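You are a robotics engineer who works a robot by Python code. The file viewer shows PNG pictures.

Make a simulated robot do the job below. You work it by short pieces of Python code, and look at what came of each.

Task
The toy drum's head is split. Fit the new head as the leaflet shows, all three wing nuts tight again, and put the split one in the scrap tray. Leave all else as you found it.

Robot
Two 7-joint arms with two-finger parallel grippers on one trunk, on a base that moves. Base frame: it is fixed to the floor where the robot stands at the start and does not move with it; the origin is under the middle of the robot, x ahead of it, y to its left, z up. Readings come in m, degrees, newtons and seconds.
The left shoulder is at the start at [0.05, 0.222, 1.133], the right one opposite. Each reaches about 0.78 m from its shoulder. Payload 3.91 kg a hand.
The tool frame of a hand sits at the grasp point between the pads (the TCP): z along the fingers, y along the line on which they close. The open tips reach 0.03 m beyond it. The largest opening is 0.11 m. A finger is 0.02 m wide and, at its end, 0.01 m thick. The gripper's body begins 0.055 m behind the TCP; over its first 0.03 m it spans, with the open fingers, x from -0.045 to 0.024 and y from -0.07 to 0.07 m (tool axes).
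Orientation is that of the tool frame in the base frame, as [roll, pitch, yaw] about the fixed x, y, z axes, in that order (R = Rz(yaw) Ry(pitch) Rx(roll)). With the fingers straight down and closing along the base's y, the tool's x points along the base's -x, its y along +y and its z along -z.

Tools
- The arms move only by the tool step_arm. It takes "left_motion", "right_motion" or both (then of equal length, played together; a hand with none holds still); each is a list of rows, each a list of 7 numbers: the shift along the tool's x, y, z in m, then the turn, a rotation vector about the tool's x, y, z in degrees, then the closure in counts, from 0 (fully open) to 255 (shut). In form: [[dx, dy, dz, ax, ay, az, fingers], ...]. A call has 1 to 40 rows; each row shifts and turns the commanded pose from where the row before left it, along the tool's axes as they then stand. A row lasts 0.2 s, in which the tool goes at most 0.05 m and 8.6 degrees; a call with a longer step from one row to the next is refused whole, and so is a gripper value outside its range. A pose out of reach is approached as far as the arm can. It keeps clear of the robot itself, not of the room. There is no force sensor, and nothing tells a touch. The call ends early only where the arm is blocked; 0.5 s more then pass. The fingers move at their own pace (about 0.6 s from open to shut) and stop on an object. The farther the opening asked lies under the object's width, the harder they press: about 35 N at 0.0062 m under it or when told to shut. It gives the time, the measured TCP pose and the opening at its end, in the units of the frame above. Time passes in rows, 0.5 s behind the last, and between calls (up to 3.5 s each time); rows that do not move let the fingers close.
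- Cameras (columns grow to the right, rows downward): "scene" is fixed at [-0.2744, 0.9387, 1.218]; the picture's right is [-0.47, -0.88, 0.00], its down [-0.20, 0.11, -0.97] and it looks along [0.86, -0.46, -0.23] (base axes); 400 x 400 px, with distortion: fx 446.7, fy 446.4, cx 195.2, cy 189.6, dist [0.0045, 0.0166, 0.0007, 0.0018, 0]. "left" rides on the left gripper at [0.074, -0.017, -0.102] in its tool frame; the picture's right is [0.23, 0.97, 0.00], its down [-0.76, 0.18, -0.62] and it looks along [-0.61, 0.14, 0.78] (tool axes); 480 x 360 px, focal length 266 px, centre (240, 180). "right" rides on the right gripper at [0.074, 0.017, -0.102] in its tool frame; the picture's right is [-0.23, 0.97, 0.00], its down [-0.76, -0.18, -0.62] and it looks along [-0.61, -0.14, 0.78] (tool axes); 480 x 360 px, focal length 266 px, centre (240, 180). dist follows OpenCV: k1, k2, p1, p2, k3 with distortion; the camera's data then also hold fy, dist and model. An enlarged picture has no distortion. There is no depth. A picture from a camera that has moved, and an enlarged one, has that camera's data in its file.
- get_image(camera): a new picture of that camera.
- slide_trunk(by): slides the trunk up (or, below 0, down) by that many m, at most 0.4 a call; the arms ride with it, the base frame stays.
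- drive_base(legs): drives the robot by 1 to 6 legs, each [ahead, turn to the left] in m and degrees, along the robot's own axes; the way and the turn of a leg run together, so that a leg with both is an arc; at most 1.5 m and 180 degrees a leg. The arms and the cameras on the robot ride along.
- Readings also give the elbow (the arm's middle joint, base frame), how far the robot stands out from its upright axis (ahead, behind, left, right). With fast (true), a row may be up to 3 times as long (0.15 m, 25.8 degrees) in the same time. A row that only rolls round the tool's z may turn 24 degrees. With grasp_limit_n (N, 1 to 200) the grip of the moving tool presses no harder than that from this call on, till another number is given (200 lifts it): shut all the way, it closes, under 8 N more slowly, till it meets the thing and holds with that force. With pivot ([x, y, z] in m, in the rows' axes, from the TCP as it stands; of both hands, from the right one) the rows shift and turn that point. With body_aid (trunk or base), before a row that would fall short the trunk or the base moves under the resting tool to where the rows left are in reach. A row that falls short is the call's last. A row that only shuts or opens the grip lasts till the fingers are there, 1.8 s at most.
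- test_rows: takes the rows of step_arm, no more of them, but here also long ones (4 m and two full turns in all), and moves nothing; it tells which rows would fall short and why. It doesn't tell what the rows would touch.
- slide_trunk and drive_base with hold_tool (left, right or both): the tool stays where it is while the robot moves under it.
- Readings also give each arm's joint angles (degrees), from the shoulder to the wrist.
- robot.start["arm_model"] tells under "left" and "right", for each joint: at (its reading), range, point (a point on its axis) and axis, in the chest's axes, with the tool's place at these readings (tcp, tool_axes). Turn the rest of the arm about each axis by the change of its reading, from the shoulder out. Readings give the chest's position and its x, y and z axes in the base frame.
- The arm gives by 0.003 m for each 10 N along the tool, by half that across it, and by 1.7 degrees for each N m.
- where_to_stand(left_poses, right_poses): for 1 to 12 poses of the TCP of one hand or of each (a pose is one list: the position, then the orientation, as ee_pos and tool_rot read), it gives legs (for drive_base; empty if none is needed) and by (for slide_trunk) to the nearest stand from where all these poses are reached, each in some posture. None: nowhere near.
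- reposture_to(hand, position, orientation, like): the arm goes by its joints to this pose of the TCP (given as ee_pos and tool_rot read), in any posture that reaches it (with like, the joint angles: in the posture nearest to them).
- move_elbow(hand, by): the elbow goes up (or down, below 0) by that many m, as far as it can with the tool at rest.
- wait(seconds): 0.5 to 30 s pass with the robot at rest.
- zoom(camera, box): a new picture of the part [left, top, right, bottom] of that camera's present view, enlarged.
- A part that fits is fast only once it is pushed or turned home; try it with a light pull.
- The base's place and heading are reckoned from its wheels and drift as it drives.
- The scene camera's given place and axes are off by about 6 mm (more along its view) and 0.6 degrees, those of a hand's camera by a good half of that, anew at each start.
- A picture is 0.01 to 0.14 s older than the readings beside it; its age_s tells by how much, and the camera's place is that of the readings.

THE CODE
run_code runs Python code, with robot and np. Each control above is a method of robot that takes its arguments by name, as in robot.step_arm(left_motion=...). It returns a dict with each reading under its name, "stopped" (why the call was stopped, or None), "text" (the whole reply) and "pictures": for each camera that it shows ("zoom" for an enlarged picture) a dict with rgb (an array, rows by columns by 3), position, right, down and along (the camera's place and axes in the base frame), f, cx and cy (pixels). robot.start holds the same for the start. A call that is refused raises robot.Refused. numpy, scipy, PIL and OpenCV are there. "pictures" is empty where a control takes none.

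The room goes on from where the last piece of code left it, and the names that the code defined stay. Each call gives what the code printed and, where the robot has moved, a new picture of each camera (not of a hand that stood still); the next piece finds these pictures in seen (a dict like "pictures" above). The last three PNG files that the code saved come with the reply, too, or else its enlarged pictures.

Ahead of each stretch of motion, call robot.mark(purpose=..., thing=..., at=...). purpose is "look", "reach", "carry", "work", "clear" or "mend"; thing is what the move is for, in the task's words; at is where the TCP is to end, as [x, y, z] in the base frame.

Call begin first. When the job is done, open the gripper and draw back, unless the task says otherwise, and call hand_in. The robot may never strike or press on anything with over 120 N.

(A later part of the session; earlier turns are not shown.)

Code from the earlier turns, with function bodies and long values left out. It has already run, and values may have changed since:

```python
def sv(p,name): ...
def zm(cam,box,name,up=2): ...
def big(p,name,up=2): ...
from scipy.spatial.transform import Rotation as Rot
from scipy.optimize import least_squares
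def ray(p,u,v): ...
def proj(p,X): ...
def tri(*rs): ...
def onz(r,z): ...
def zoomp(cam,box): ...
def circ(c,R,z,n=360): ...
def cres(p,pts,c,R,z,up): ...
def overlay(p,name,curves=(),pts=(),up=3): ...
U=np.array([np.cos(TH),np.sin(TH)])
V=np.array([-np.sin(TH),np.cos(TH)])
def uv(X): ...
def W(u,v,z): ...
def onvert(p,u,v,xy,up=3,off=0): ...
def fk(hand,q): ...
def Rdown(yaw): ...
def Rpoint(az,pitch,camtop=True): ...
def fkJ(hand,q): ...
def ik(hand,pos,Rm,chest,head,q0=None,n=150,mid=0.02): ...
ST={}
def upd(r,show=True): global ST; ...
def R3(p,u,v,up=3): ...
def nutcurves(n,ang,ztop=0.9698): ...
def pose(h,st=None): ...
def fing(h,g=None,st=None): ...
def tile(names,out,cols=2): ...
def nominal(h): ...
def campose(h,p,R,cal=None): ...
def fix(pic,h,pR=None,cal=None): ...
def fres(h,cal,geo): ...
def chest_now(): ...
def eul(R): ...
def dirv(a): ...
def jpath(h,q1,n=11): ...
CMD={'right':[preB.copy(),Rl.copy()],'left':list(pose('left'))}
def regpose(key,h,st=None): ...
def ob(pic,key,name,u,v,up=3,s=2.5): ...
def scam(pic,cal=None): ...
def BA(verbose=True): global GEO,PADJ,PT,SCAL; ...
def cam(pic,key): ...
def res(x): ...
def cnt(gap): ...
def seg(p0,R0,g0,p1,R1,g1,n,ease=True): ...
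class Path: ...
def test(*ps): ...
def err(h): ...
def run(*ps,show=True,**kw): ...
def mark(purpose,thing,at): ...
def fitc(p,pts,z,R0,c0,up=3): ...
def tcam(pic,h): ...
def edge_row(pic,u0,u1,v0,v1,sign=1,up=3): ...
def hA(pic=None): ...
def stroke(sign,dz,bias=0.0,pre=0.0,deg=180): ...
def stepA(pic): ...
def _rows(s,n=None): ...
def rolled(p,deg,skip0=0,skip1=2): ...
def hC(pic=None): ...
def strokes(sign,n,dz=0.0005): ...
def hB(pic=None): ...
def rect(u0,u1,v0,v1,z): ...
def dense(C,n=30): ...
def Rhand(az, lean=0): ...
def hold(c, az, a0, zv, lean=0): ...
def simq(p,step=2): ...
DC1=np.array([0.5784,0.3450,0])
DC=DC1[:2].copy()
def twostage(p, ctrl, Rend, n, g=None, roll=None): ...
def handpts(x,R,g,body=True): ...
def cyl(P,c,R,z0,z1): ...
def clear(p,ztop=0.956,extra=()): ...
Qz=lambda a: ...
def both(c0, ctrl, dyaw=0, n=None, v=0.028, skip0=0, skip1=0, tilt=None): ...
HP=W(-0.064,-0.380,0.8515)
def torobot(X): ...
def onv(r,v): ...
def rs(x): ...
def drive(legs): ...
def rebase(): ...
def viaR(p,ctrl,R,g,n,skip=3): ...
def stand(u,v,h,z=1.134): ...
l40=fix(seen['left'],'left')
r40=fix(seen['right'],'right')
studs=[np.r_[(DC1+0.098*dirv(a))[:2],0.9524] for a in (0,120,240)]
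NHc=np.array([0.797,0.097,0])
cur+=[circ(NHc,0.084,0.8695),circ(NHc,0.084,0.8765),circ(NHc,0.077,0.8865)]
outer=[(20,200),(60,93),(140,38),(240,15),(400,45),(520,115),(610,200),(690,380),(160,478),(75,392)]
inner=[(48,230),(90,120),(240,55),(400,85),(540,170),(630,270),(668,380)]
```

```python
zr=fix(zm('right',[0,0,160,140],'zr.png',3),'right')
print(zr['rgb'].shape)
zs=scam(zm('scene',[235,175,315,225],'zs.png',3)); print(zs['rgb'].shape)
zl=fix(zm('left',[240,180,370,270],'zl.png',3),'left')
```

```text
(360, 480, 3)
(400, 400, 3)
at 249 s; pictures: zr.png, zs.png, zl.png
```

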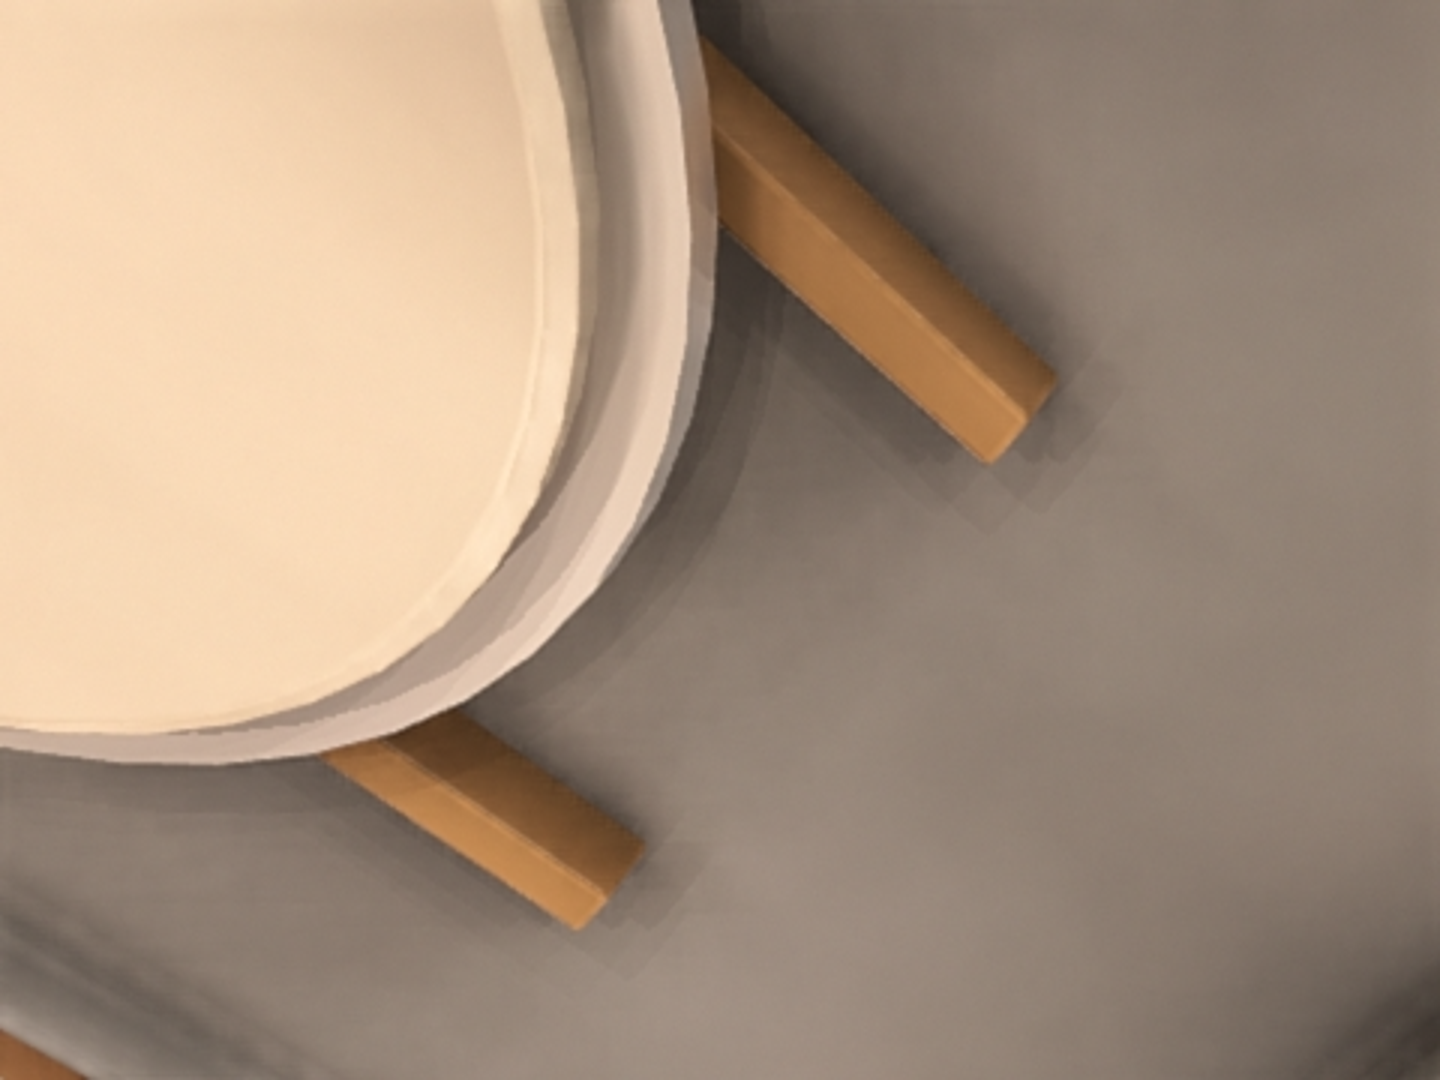

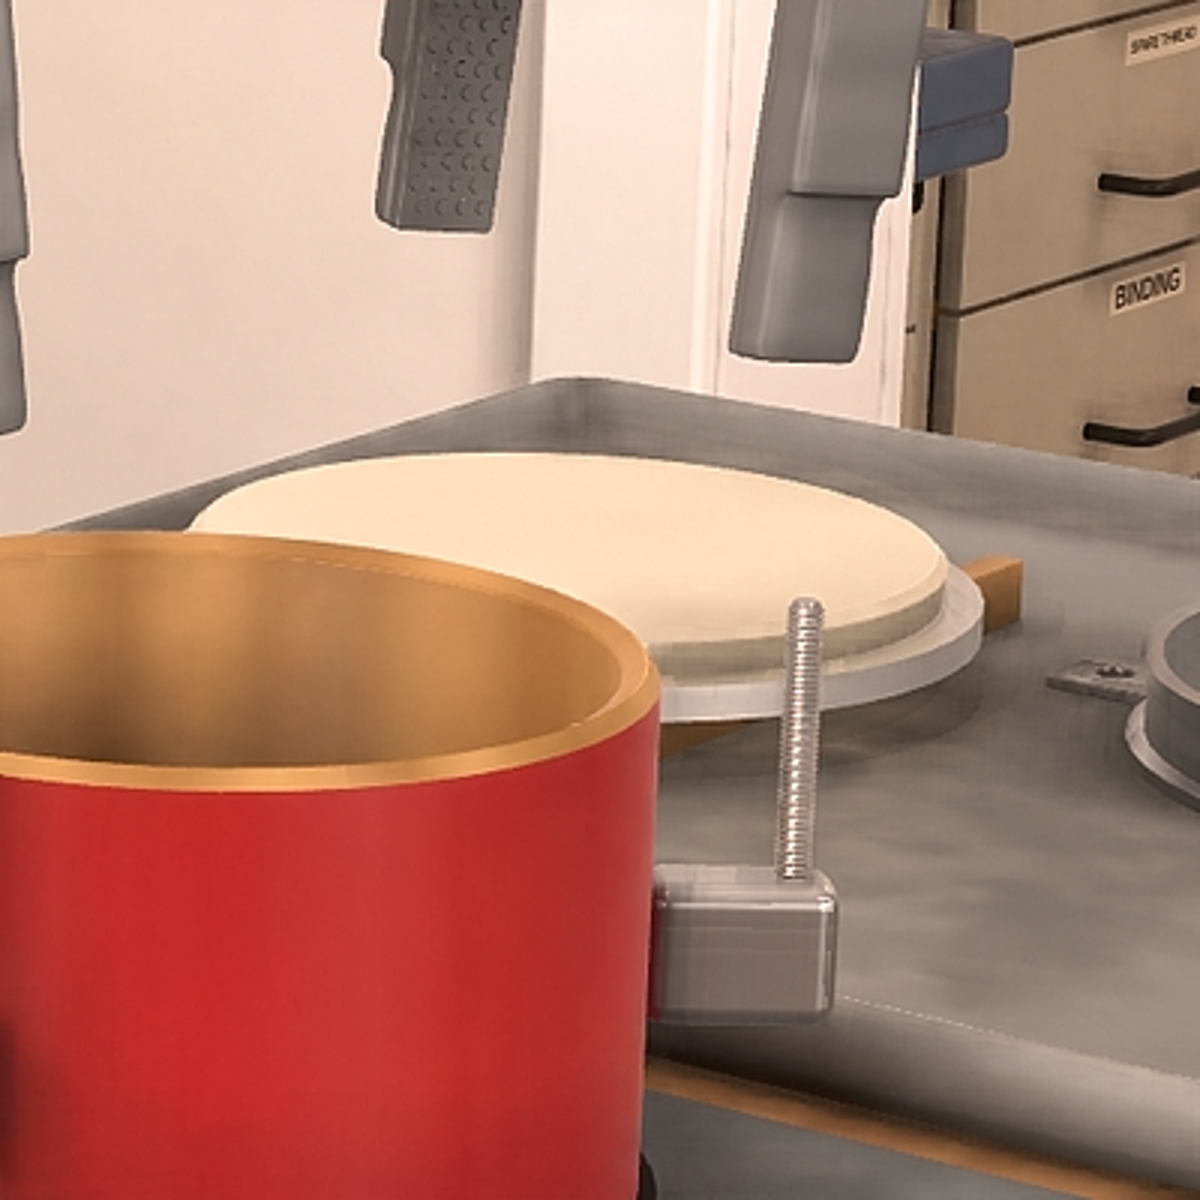

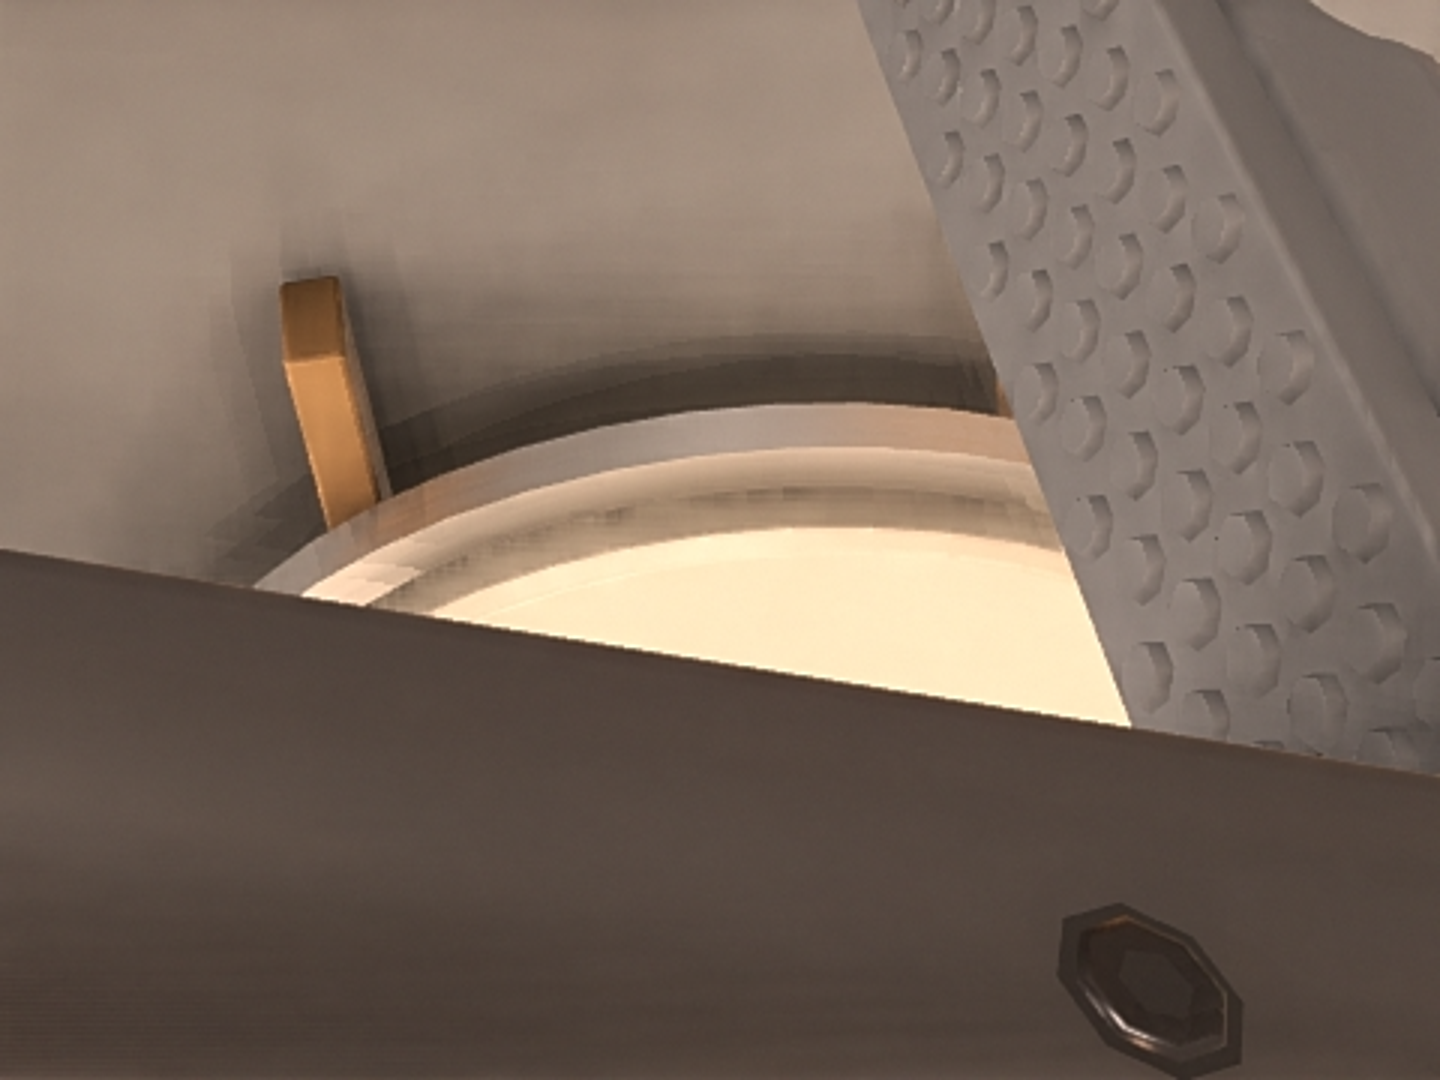

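```python
DC1o=DC1.copy(); DCo=DC.copy(); Uo=U.copy(); Vo=V.copy()
DCn=np.array([0.5790,0.3388,0]); TH=0.4
def Qz(a): return Rot.from_euler('z',a,degrees=True).as_matrix()
def N(X): return DCn+Qz(TH)@(np.array(X,float)-DC1o)
def scamN(pic):
    q=scam(pic); q['position']=N(q['position'])
    for k in ('right','down','along'): q[k]=Qz(TH)@q[k]
    return q
zsN=scamN(zs)
top={'r':(zr,[(662,10),(680,120),(690,260),(683,380),(660,460),(620,550),(560,630),(500,680),(400,730),(220,764),(10,750)]),'l':(zl,[(305,597),(420,530),(560,480),(700,456),(850,447),(1020,463)]),'s':(zsN,[(670,690),(760,686),(860,672),(940,645),(982,610)])}
bot={'r':(zr,[(692,10),(712,130),(717,250),(708,350)]),'l':(zl,[(258,583),(400,492),(560,437),(700,411),(850,402),(1010,418)]),'s':(zsN,[(670,722),(760,718),(860,704),(940,677),(980,647)])}
def sres(p,pts,c,R,z):  # signed radial residual in mm, ray cut with plane z
    return [1000*(np.linalg.norm(onz(R3(p,*q),z)[:2]-c[:2])-R) for q in pts]
for keys in ('rl','rls'):
    f=lambda x: np.concatenate([np.array(sres(*top[k],x[:2],0.084,x[2]+0.0068)+sres(*bot[k],x[:2],0.084,x[2]))*(0.25 if k=='s' else 1) for k in keys])
    g=least_squares(f,[0.8,0.09,0.87],x_scale=0.001); print(keys,g.x.round(4),g.fun.round(1))
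print(tri(R3(zr,1027,420),R3(zl,287,362)),tri(R3(zr,990,464),R3(zl,344,356)),tri(R3(zr,1058,378),R3(zl,281,286)))
print(tri(R3(r40,1254,368),R3(zsN,807,602)))
print(N([0.797,0.097,0.8695]))
```

```text
rl [0.7974 0.0897 0.8664] [ 0.1 -0.2 -0.2  0.  -0.2 -0.2 -0.  -0.  -0.   0.1  0.6 -0.1 -0.1 -0.1 -0.1 -0.4  0.1  0.4 -0.3 -0.3 -0.5  0.7  0.7  0.2  0.1  0.2  0. ]
rls [0.7974 0.0906 0.8677] [ 0.3 -0.1 -0.4 -0.3 -0.7 -0.8 -0.9 -1.1 -1.3 -1.4 -1.2  0.1 -0.  -0.2 -0.4  0.4  1.   1.3  0.6  0.4 -0.   1.4  1.5  1.1  0.8  0.8  0.5 -2.5 -2.4
 -2.2 -1.9 -0.6 -2.9 -2.7 -2.4 -1.9 -0.7]
(array([0.7157, 0.171 , 0.8662]), [0.0003, 0.0003]) (array([0.7224, 0.1735, 0.8664]), [0.0001, 0.0001]) (array([0.7156, 0.171 , 0.8536]), [0.0003, 0.0003])
(array([0.5307, 0.2529, 0.9522]), [0.0002, 0.0002])
[0.7993 0.0923 0.8695]
at 249 s; pictures: none, as the robot has not moved
```

```python
DC1=DCn.copy(); DC=DCn[:2].copy(); U=(Qz(TH)@np.r_[Uo[:2],0])[:2]; V=(Qz(TH)@np.r_[Vo[:2],0])[:2]
NH=np.array([0.7974,0.0900,0.8665]); HPn=N(HP); print(HPn,uv(NH))
AZ={'left':132,'right':269.5}
def plan_hover(dz=0.03):
    out=[]
    for h in ('left','right'):
        x,R=hold(NH,AZ[h],0.068,0.8675+dz,30); p=Path(h); x0=CMD[h][0]
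        mid=0.25*x0+0.75*x; mid[2]=1.015
        viaR(p,[mid,x+[0,0,0.06],x],R,0,14,skip=2); out.append(p)
    return out
pl,pr=plan_hover()
print(clear(pl),clear(pr)); 
from scipy.spatial import cKDTree
def between(pl,pr): return [int(1000*cKDTree(handpts(*a)).query(handpts(*b))[0].min()) for a,b in zip(pl.pts,pr.pts)]
print(between(pl,pr)); test(pl,pr); simq(pl,4); simq(pr,4)
for h in AZ:
    x,R=hold(NH,AZ[h],0.068,0.8675,30); P=handpts(x,R,0); print(h,x,'hoop',cyl(P,HPn,0.0825,0.85,0.8735),'drum',cyl(P,DC,0.078,0.85,0.945),'low',P[:,2].min())
```

```text
[ 0.6515 -0.0397  0.8515] [ 0.118  -0.3093]
[20, 19, 19, 18, 16, 28, 54, 77, 75, 59, 42, 29, 24, 24] [44, 57, 73, 92, 114, 138, 162, 186, 210, 231, 249, 260, 265, 266]
[82, 81, 80, 80, 79, 80, 81, 82, 84, 81, 79, 77, 79, 79]
14 rows: every row is in reach
0 [ 92.  31. -81.  63.  94. -97. -75.] 0.0 tip [0.662 0.351 0.979] r 0.084 cam [0.666 0.454 1.105] elb [0.384 0.445 1.147]
4 [ 89.  26. -76.  64.  94. -90. -53.] 0.0 tip [0.692 0.277 0.978] r 0.128 cam [0.659 0.393 1.089] elb [0.4   0.425 1.133]
8 [ 84.  17. -72.  65.  88. -79. -30.] 0.0 tip [0.727 0.19  0.959] r 0.21 cam [0.657 0.305 1.052] elb [0.422 0.39  1.107]
12 [ 75.  14. -72.  66.  79. -68. -15.] 0.0 tip [0.746 0.148 0.904] r 0.254 cam [0.65  0.254 0.983] elb [0.423 0.372 1.065]
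13 [ 74.  14. -72.  66.  78. -67. -16.] 0.0 tip [0.746 0.147 0.893] r 0.254 cam [0.65  0.254 0.971] elb [0.422 0.37  1.058]
0 [ 87.   2. -72.  67.  81. -97.  -6.] 0.0 tip [0.647 0.199 0.979] r 0.155 cam [0.635 0.096 1.105] elb [ 0.564 -0.1    1.126]
4 [ 86.  18. -73.  73.  86. -89. -16.] 0.0 tip [0.698 0.136 0.978] r 0.236 cam [0.69  0.016 1.09 ] elb [ 0.575 -0.178  1.121]
8 [ 81.  30. -68.  69.  91. -84. -36.] 0.0 tip [0.762 0.057 0.961] r 0.336 cam [ 0.757 -0.078  1.055] elb [ 0.568 -0.241  1.101]
12 [ 73.  32. -62.  60.  92. -79. -52.] 0.0 tip [0.796 0.014 0.905] r 0.39 cam [ 0.795 -0.129  0.984] elb [ 0.558 -0.257  1.064]
13 [ 71.  32. -62.  60.  91. -78. -53.] 0.0 tip [0.797 0.013 0.893] r 0.392 cam [ 0.795 -0.13   0.971] elb [ 0.556 -0.256  1.057]
left [0.7361 0.1581 0.8885] hoop 0.06381522547609754 drum 0.016202309206149908 low 0.8575
right [ 0.7966 -0.0017  0.8885] hoop 0.005058108201142447 drum 0.2732152368086463 low 0.8575
at 249 s; pictures: scene
```

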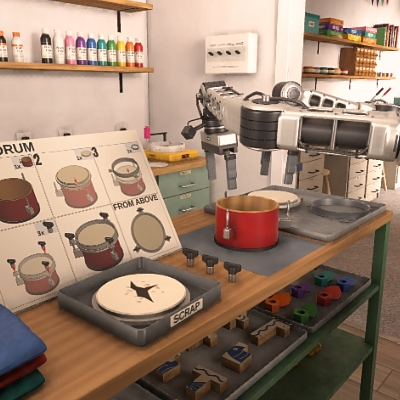

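```python
mark('reach','new head',hold(NH,132,0.068,0.8675,30)[0])
run(pl,pr)
l41=fix(robot.get_image(camera='left')['pictures']['left'],'left'); r41=fix(robot.get_image(camera='right')['pictures']['right'],'right')
def ghost(h,x,R,g=0.11):
    out=[]
    for s in (1,-1):
        out.append(np.array([x+R@np.array([a,s*(g/2+t),0.03]) for a,t in [(0.01,0),(-0.01,0),(-0.01,0.01),(0.01,0.01),(0.01,0)]]))
    return out
for h,p in (('left',l41),('right',r41)):
    cur=[circ(NH,0.084,0.8665),circ(NH,0.084,0.8733),circ(HPn,0.0822,0.8735)]+ghost(h,*hold(NH,AZ[h],0.068,0.8675,30))+fing(h)
    overlay(p,h[0]+'.png',cur)
```

```text
t 252.9 trunk 1.1372
  left [0.7363, 0.157, 0.9185] [-179.8, 30.4, 131.8] gap 0.1074 err [ 0.2 -1.1  0. ] [-0.4 -0.1 -0.3] q [77.7, 14.7, -79.4, 65.4, 84.1, -62.3, -15.6]
  right [0.7978, -0.0003, 0.9181] [-179.9, 30.2, -90.5] gap 0.1072 err [ 1.2  1.4 -0.4] [ 0.2 -0.1 -0.1] q [68.1, 30.2, -55.5, 58.8, 85.9, -80.5, -54.0]
at 253 s; pictures: scene, right, left, l.png, r.png
```

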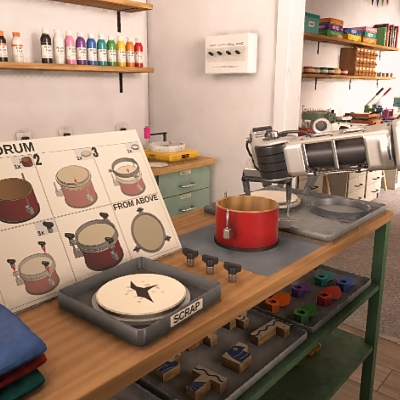

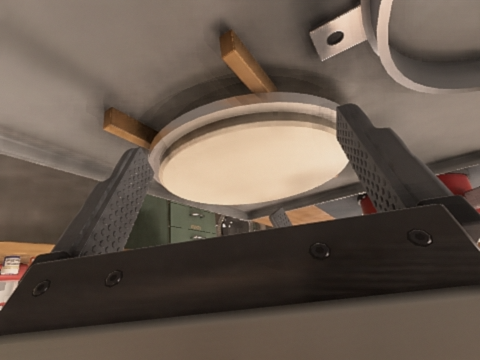

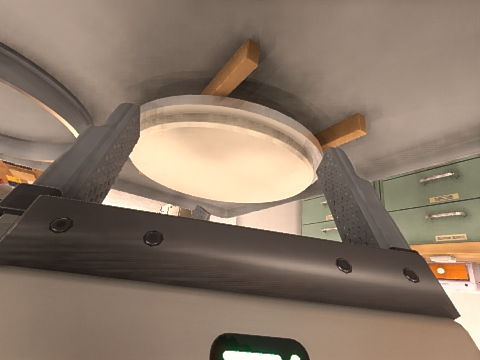

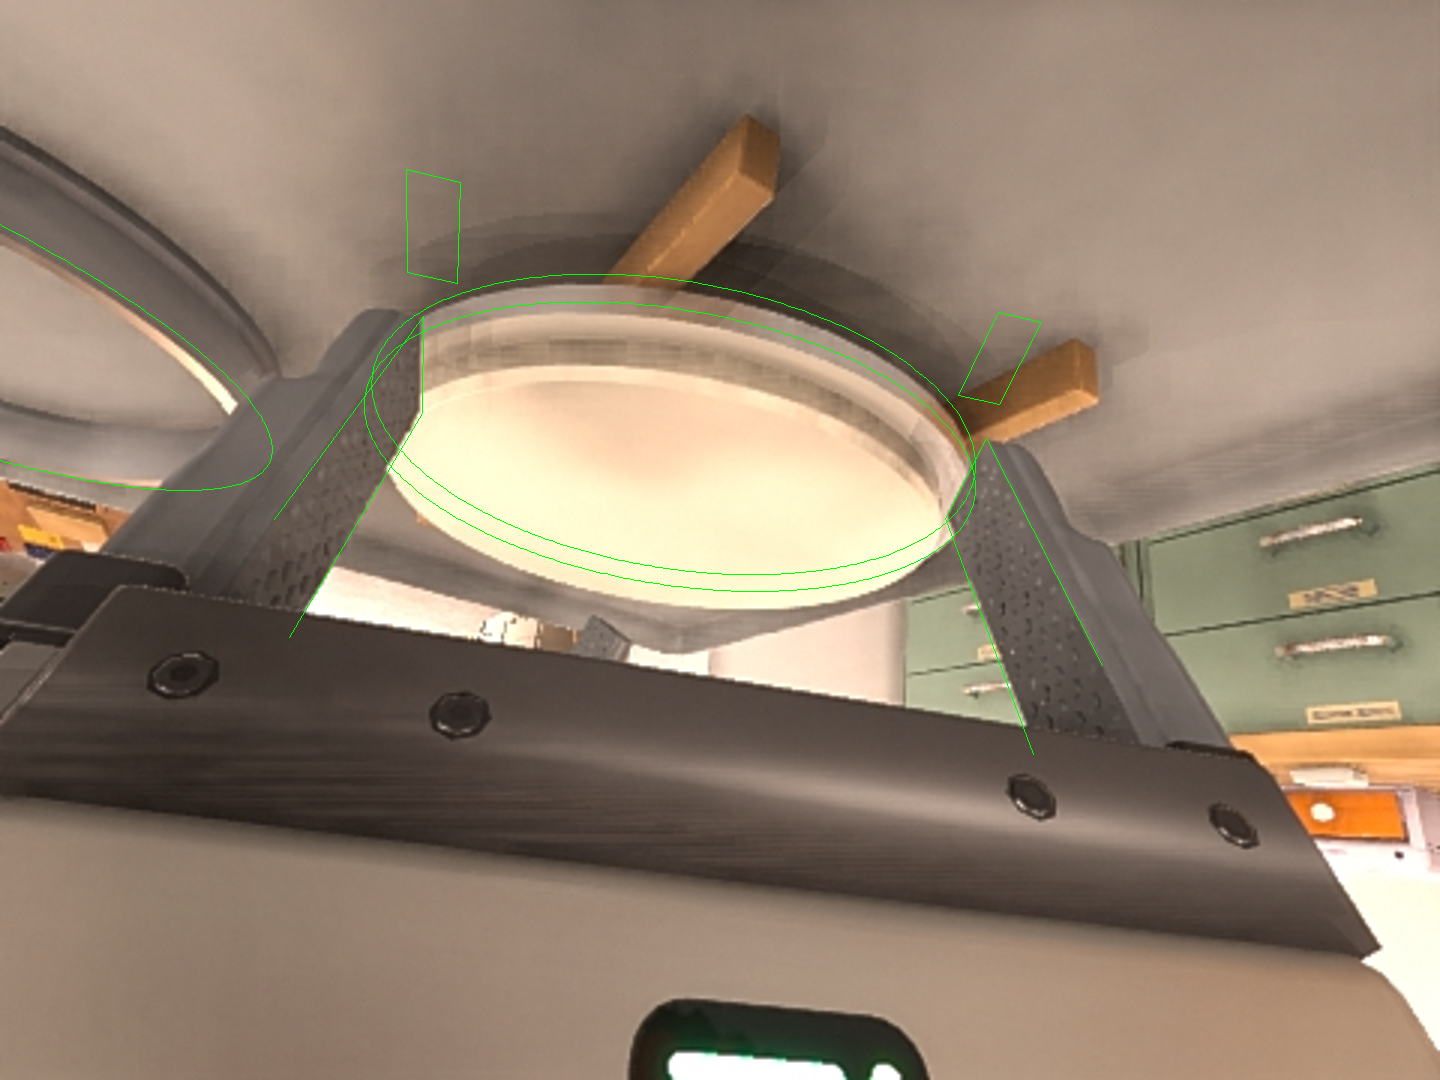

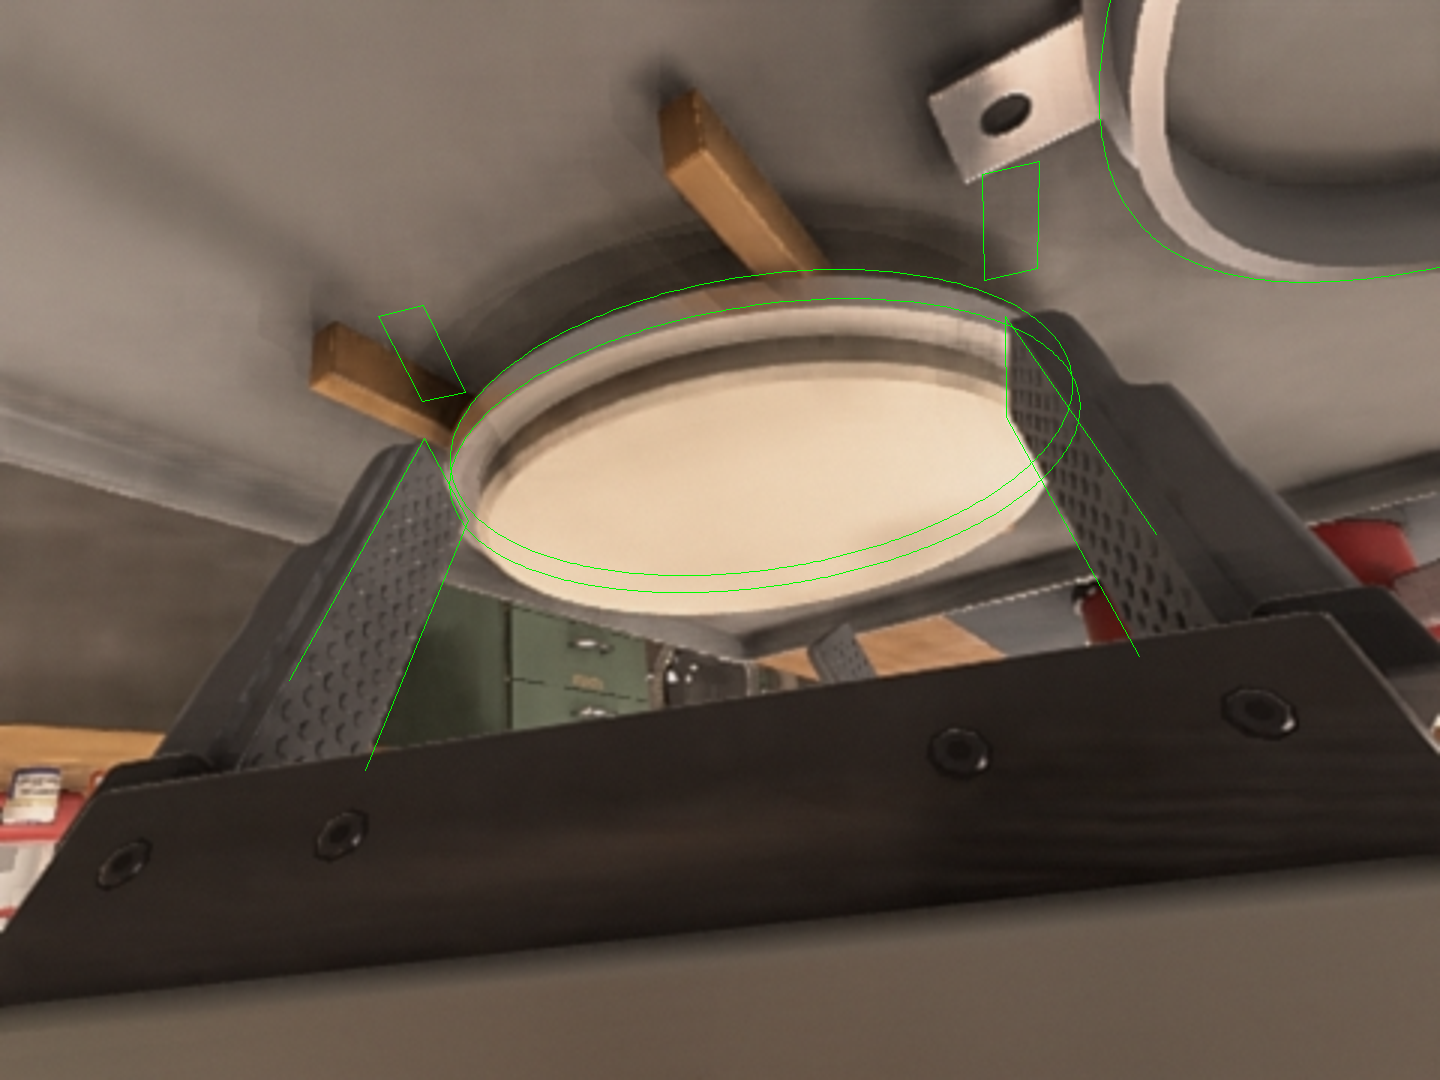

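```python
zl=fix(zm('left',[110,30,370,225],'zl.png',3),'left'); zr=fix(zm('right',[100,20,370,222],'zr.png',3),'right')
```

```text
at 253 s; pictures: zl.png, zr.png
```

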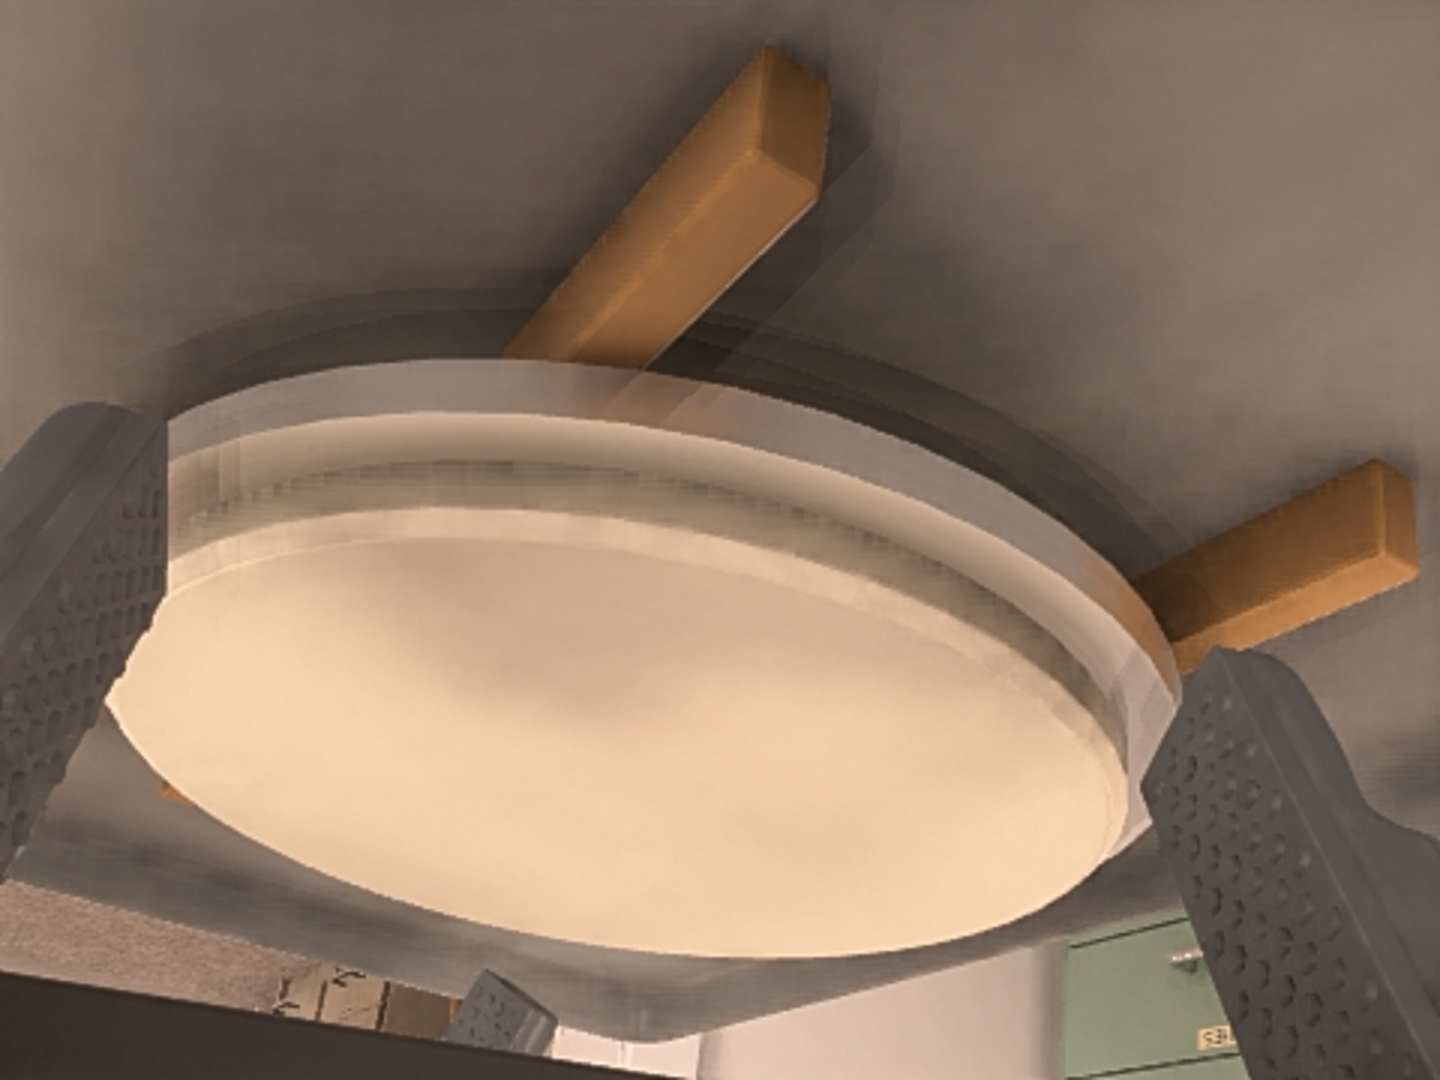

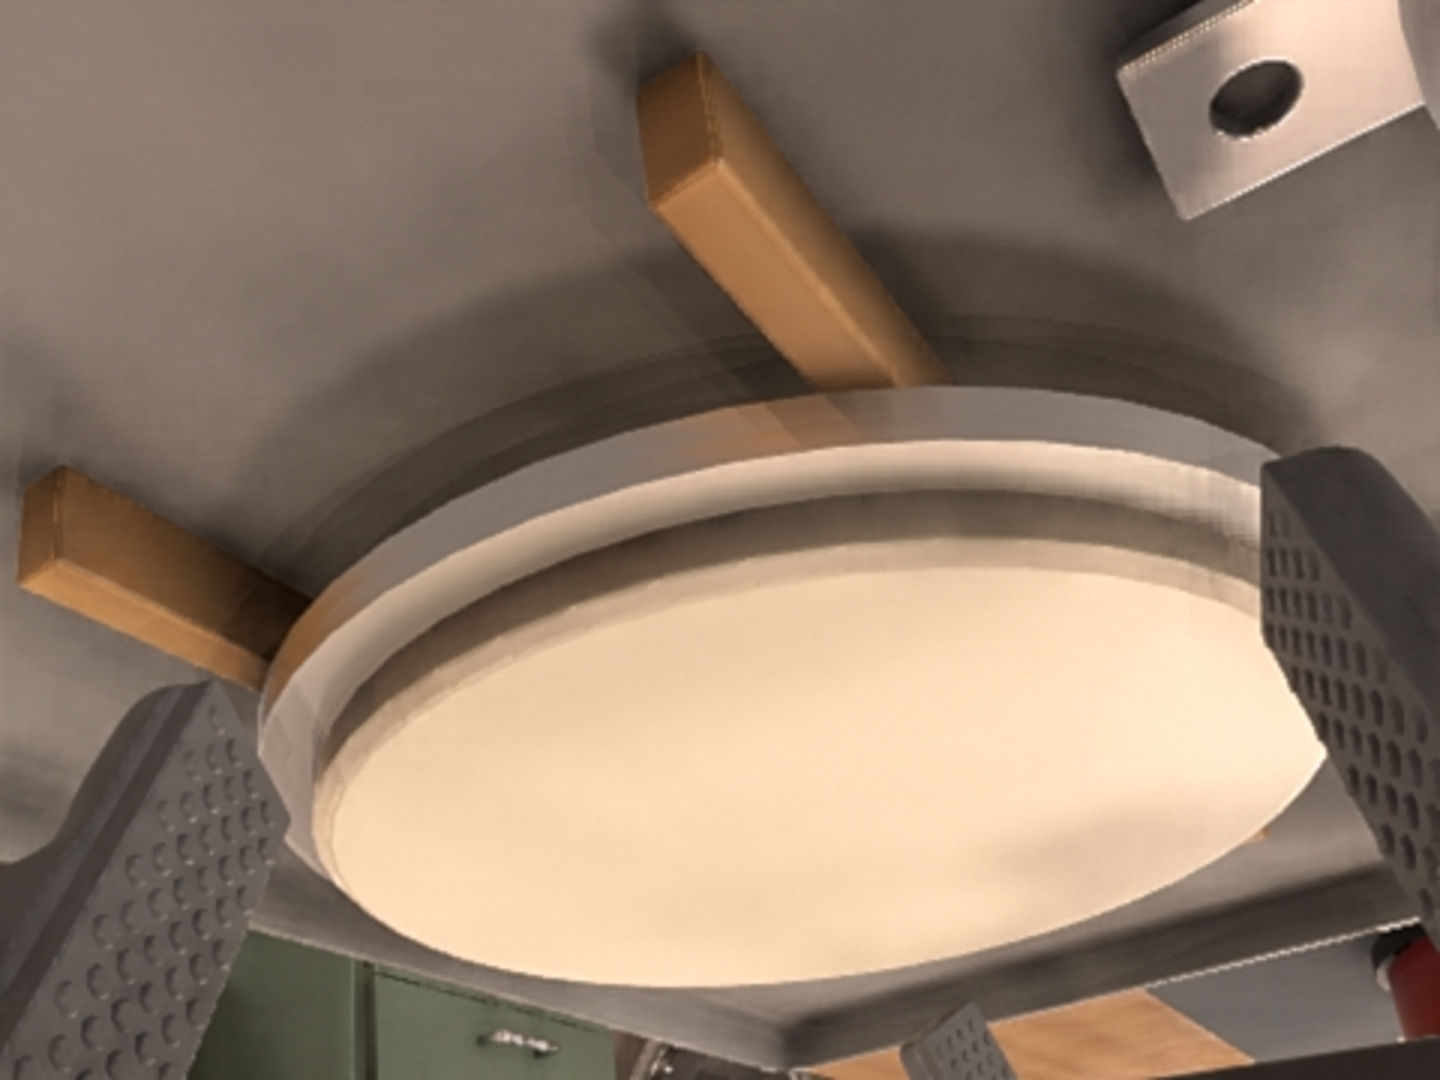

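```python
D={'l':(zl,{'bot':[(175,417),(280,378),(440,359),(600,364),(760,393),(900,440),(1020,497),(1120,572),(1170,640)],'top':[(175,460),(280,427),(440,411),(600,418),(760,446),(900,492),(1020,548),(1110,615),(1165,680)],
 'far':[(125,735),(200,812),(320,868),(480,918),(640,948),(800,958),(940,943),(1040,908)],'near':[(200,574),(320,545),(460,537),(600,546),(760,580)]}),
 'r':(zr,{'bot':[(275,660),(330,585),(440,505),(600,440),(780,399),(960,386),(1120,398),(1260,442)],'top':[(280,700),(340,628),(440,562),(600,495),(780,453),(960,439),(1120,451),(1255,487)],
 'far':[(400,928),(520,970),(680,986),(860,975),(1040,936),(1180,878),(1290,800)],'near':[(560,640),(700,592),(900,568),(1060,571),(1200,596)]})}
def fres(x,ks,R=0.084):
    out=[]
    for k in ks:
        p,d=D[k]; out+=sres(p,d['bot'],x[:2],R,x[2])+sres(p,d['top'],x[:2],R,x[2]+x[3])+list(0.4*np.array(sres(p,d['far'],x[:2],x[5],x[2]+x[4])))+sres(p,d['near'],x[:2],x[5],x[2]+x[4])
    return np.array(out)
for ks in ('l','r','lr'):
    g=least_squares(fres,[0.797,0.09,0.868,0.0068,0.017,0.074],x_scale=0.001,args=(ks,)); print(ks,g.x.round(4),np.abs(g.fun).max().round(1),g.fun.std().round(2))
g=least_squares(lambda x:fres(x,'lr',x[6]),[0.797,0.09,0.868,0.0068,0.017,0.074,0.084],x_scale=0.001); print(g.x.round(4),g.fun.std().round(2))
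for nm,p,q in [('l near slat',zl,(758,152)),('l near slat',zl,(818,195)),('l far slat',zl,(1385,555)),('r near',zr,(718,160)),('r near',zr,(653,207)),('r far',zr,(55,558))]:
    X=onz(R3(p,*q),0.868); print(nm,(uv(X)-uv(NH)).round(4))
print('floor',[onz(R3(zl,768,46),z).round(4) for z in (0.852,0.854,0.856)],onz(R3(zl,758,152),0.868).round(4))
print('hole C',onz(R3(zr,1256,97),0.857).round(4), N(np.r_[HP[:2],0]+0.098*dirv(20)), 'corner',onz(R3(zr,1186,219),0.857).round(4),onz(R3(zr,1425,103),0.857).round(4))
```

```text
l [0.7971 0.0892 0.8687 0.0068 0.0152 0.0733] 1.2 0.42
r [0.7983 0.0896 0.868  0.0071 0.0166 0.0751] 1.1 0.37
lr [0.7977 0.0893 0.8684 0.007  0.0159 0.0742] 1.8 0.57
[0.7977 0.0893 0.8684 0.0069 0.0159 0.0742 0.084 ] 0.57
l near slat [-0.0472  0.1037]
l near slat [-0.0403  0.1032]
l far slat [0.0422 0.1025]
r near [-0.0491 -0.1046]
r near [-0.0419 -0.104 ]
r far [ 0.0403 -0.1058]
floor [array([0.7188, 0.1685, 0.852 ]), array([0.7175, 0.1697, 0.854 ]), array([0.7163, 0.1708, 0.856 ])] [0.717  0.1708 0.868 ]
hole C [ 0.7387 -0.0067  0.857 ] [ 0.7433 -0.0055  0.    ] corner [0.7441 0.0067 0.857 ] [ 0.7221 -0.0009  0.857 ]
at 253 s; pictures: none, as the robot has not moved
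```

```python
NH=np.array([0.7977,0.0893,0.8684]); ZV=0.8703
ps=[]
for h in ('left','right'):
    x,R=hold(NH,AZ[h],0.0685,ZV,30); p=Path(h).to(x,R,n=4); ps.append(p)
run(*ps)
l42=fix(robot.get_image(camera='left')['pictures']['left'],'left'); r42=fix(robot.get_image(camera='right')['pictures']['right'],'right')
for h,p in (('left',l42),('right',r42)):
    overlay(p,h[0]+'.png',[circ(NH,0.084,0.8684),circ(NH,0.084,0.8753)]+fing(h))
    x,R=pose(h); print(h,[ (round(float(np.linalg.norm((x+R@[-0.01,s*0.055,0.03]-NH)[:2])),4),round(float((x+R@[-0.01,s*0.055,0.03])[2]),4)) for s in (1,-1)])
```

```text
t 254.3 trunk 1.1342
  left [0.7348, 0.1556, 0.8925] [-179.9, 30.4, 131.8] gap 0.1074 err [-1.2 -2.2  1.2] [-0.4 -0.2 -0.3] q [76.7, 14.4, -82.4, 64.4, 84.9, -58.8, -16.4]
  right [0.7991, -0.0018, 0.8901] [-179.8, 30.2, -90.5] gap 0.1072 err [ 2.2  1.1 -1.2] [ 0.2 -0.2 -0.1] q [67.0, 30.2, -58.1, 57.0, 87.4, -77.3, -56.2]
left [(0.0854, 0.8716), (0.0889, 0.8718)]
right [(0.0854, 0.869), (0.0885, 0.8694)]
at 254 s; pictures: scene, right, left, l.png, r.png
```

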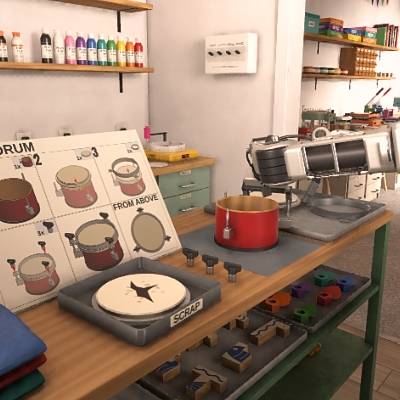

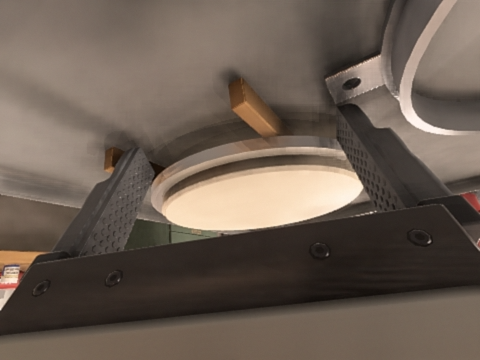

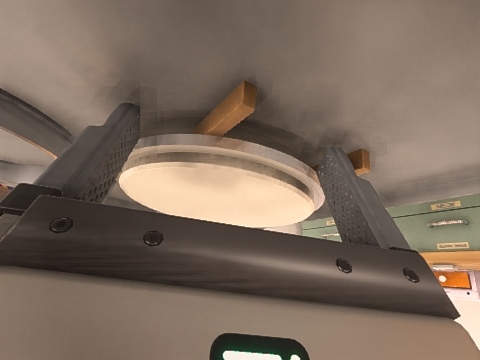

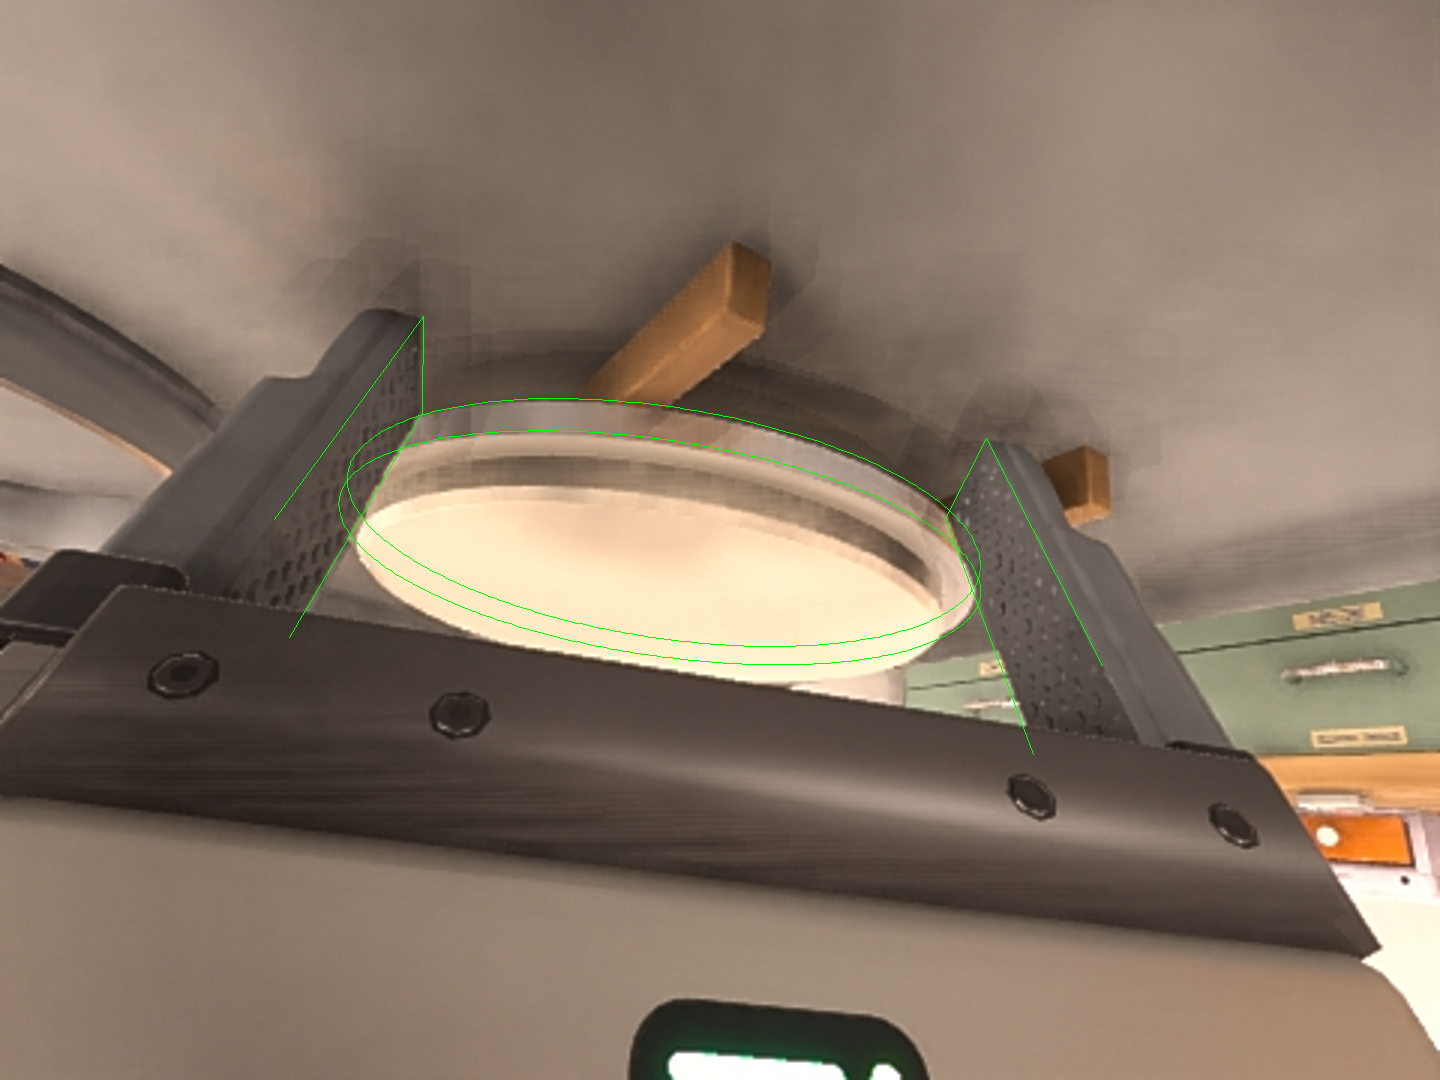

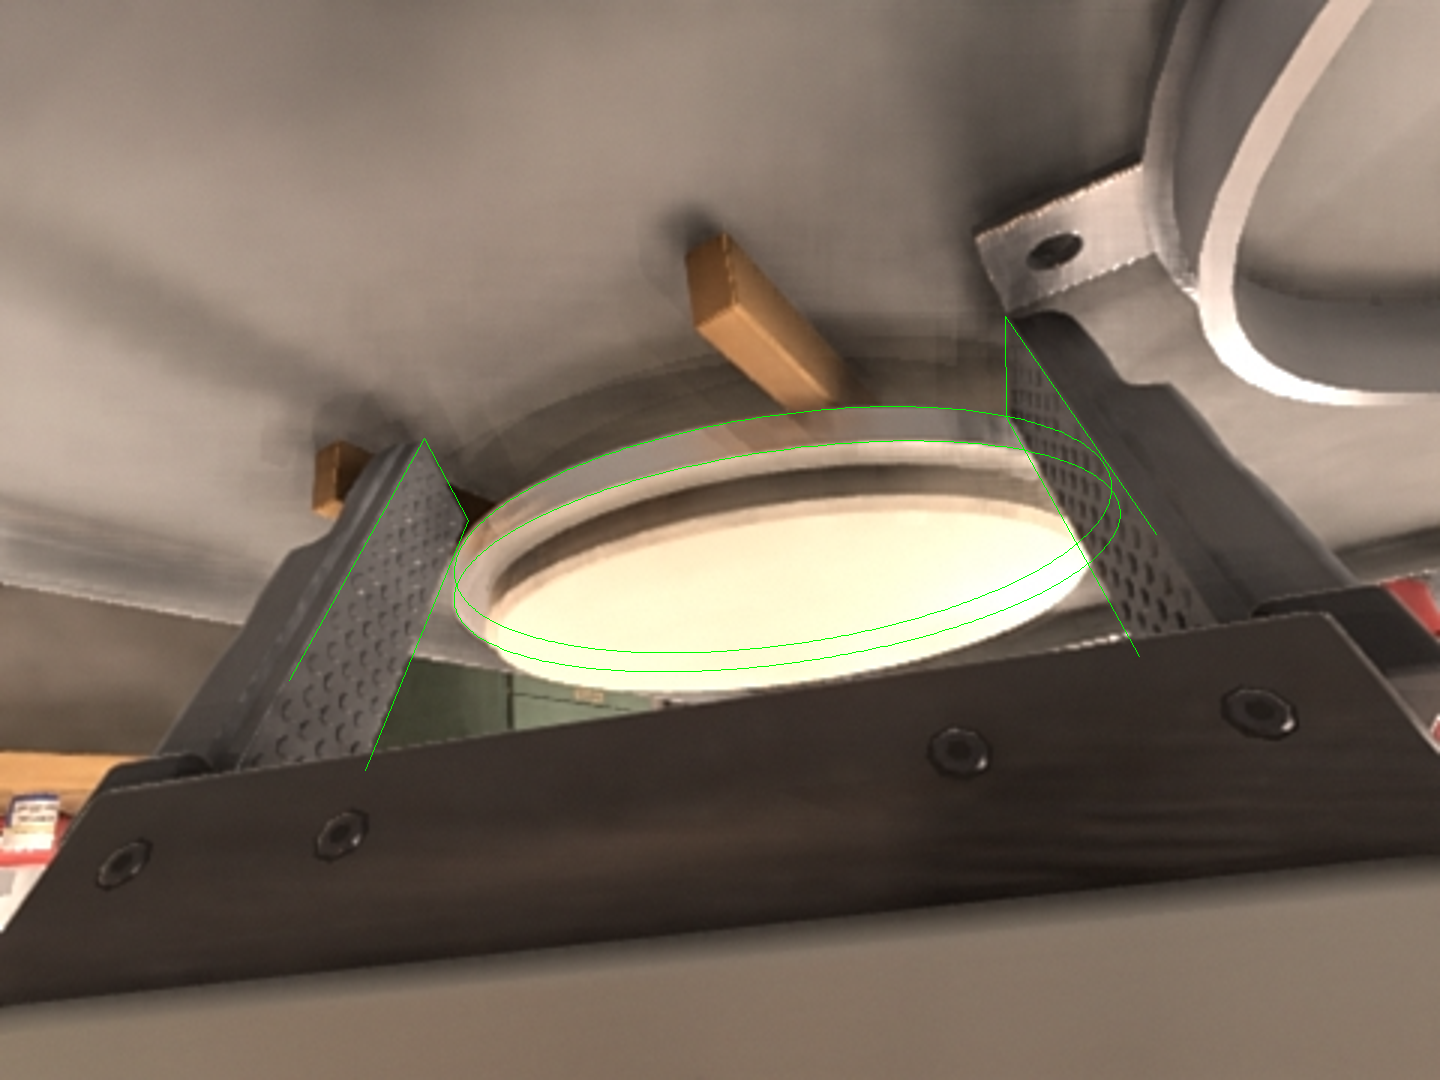

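```python
ps=[Path(h).grip(cnt(0.085)) for h in ('left','right')]
run(*ps,grasp_limit_n=12)
l43=fix(robot.get_image(camera='left')['pictures']['left'],'left'); r43=fix(robot.get_image(camera='right')['pictures']['right'],'right')
for h,p in (('left',l43),('right',r43)):
    overlay(p,h[0]+'.png',[circ(NH,0.084,0.8684),circ(NH,0.084,0.8753)]+fing(h))
    x,R=pose(h); g=ST[h+'_finger_gap']; print(h,[ (round(float(np.linalg.norm((x+R@[-0.01,s*g/2,0.03]-NH)[:2])),4),round(float((x+R@[-0.01,s*g/2,0.03])[2]),4)) for s in (1,-1)])
```

```text
t 256.2 trunk 1.1342
  left [0.7359, 0.1581, 0.8925] [180.0, 30.0, 132.2] gap 0.0876 err [-0.1  0.3  1.2] [ 0.  -0.   0.2] q [76.9, 14.5, -82.6, 64.3, 84.5, -59.0, -15.7]
  right [0.7988, -0.0052, 0.8901] [-179.6, 29.7, -90.7] gap 0.0853 err [ 1.9 -2.3 -1.2] [-0.3 -0.3 -0.4] q [66.9, 30.6, -58.2, 57.5, 86.9, -77.2, -55.7]
left [(0.0818, 0.8715), (0.0813, 0.8715)]
right [(0.0814, 0.8687), (0.0842, 0.8693)]
at 256 s; pictures: scene, right, left, l.png, r.png
```

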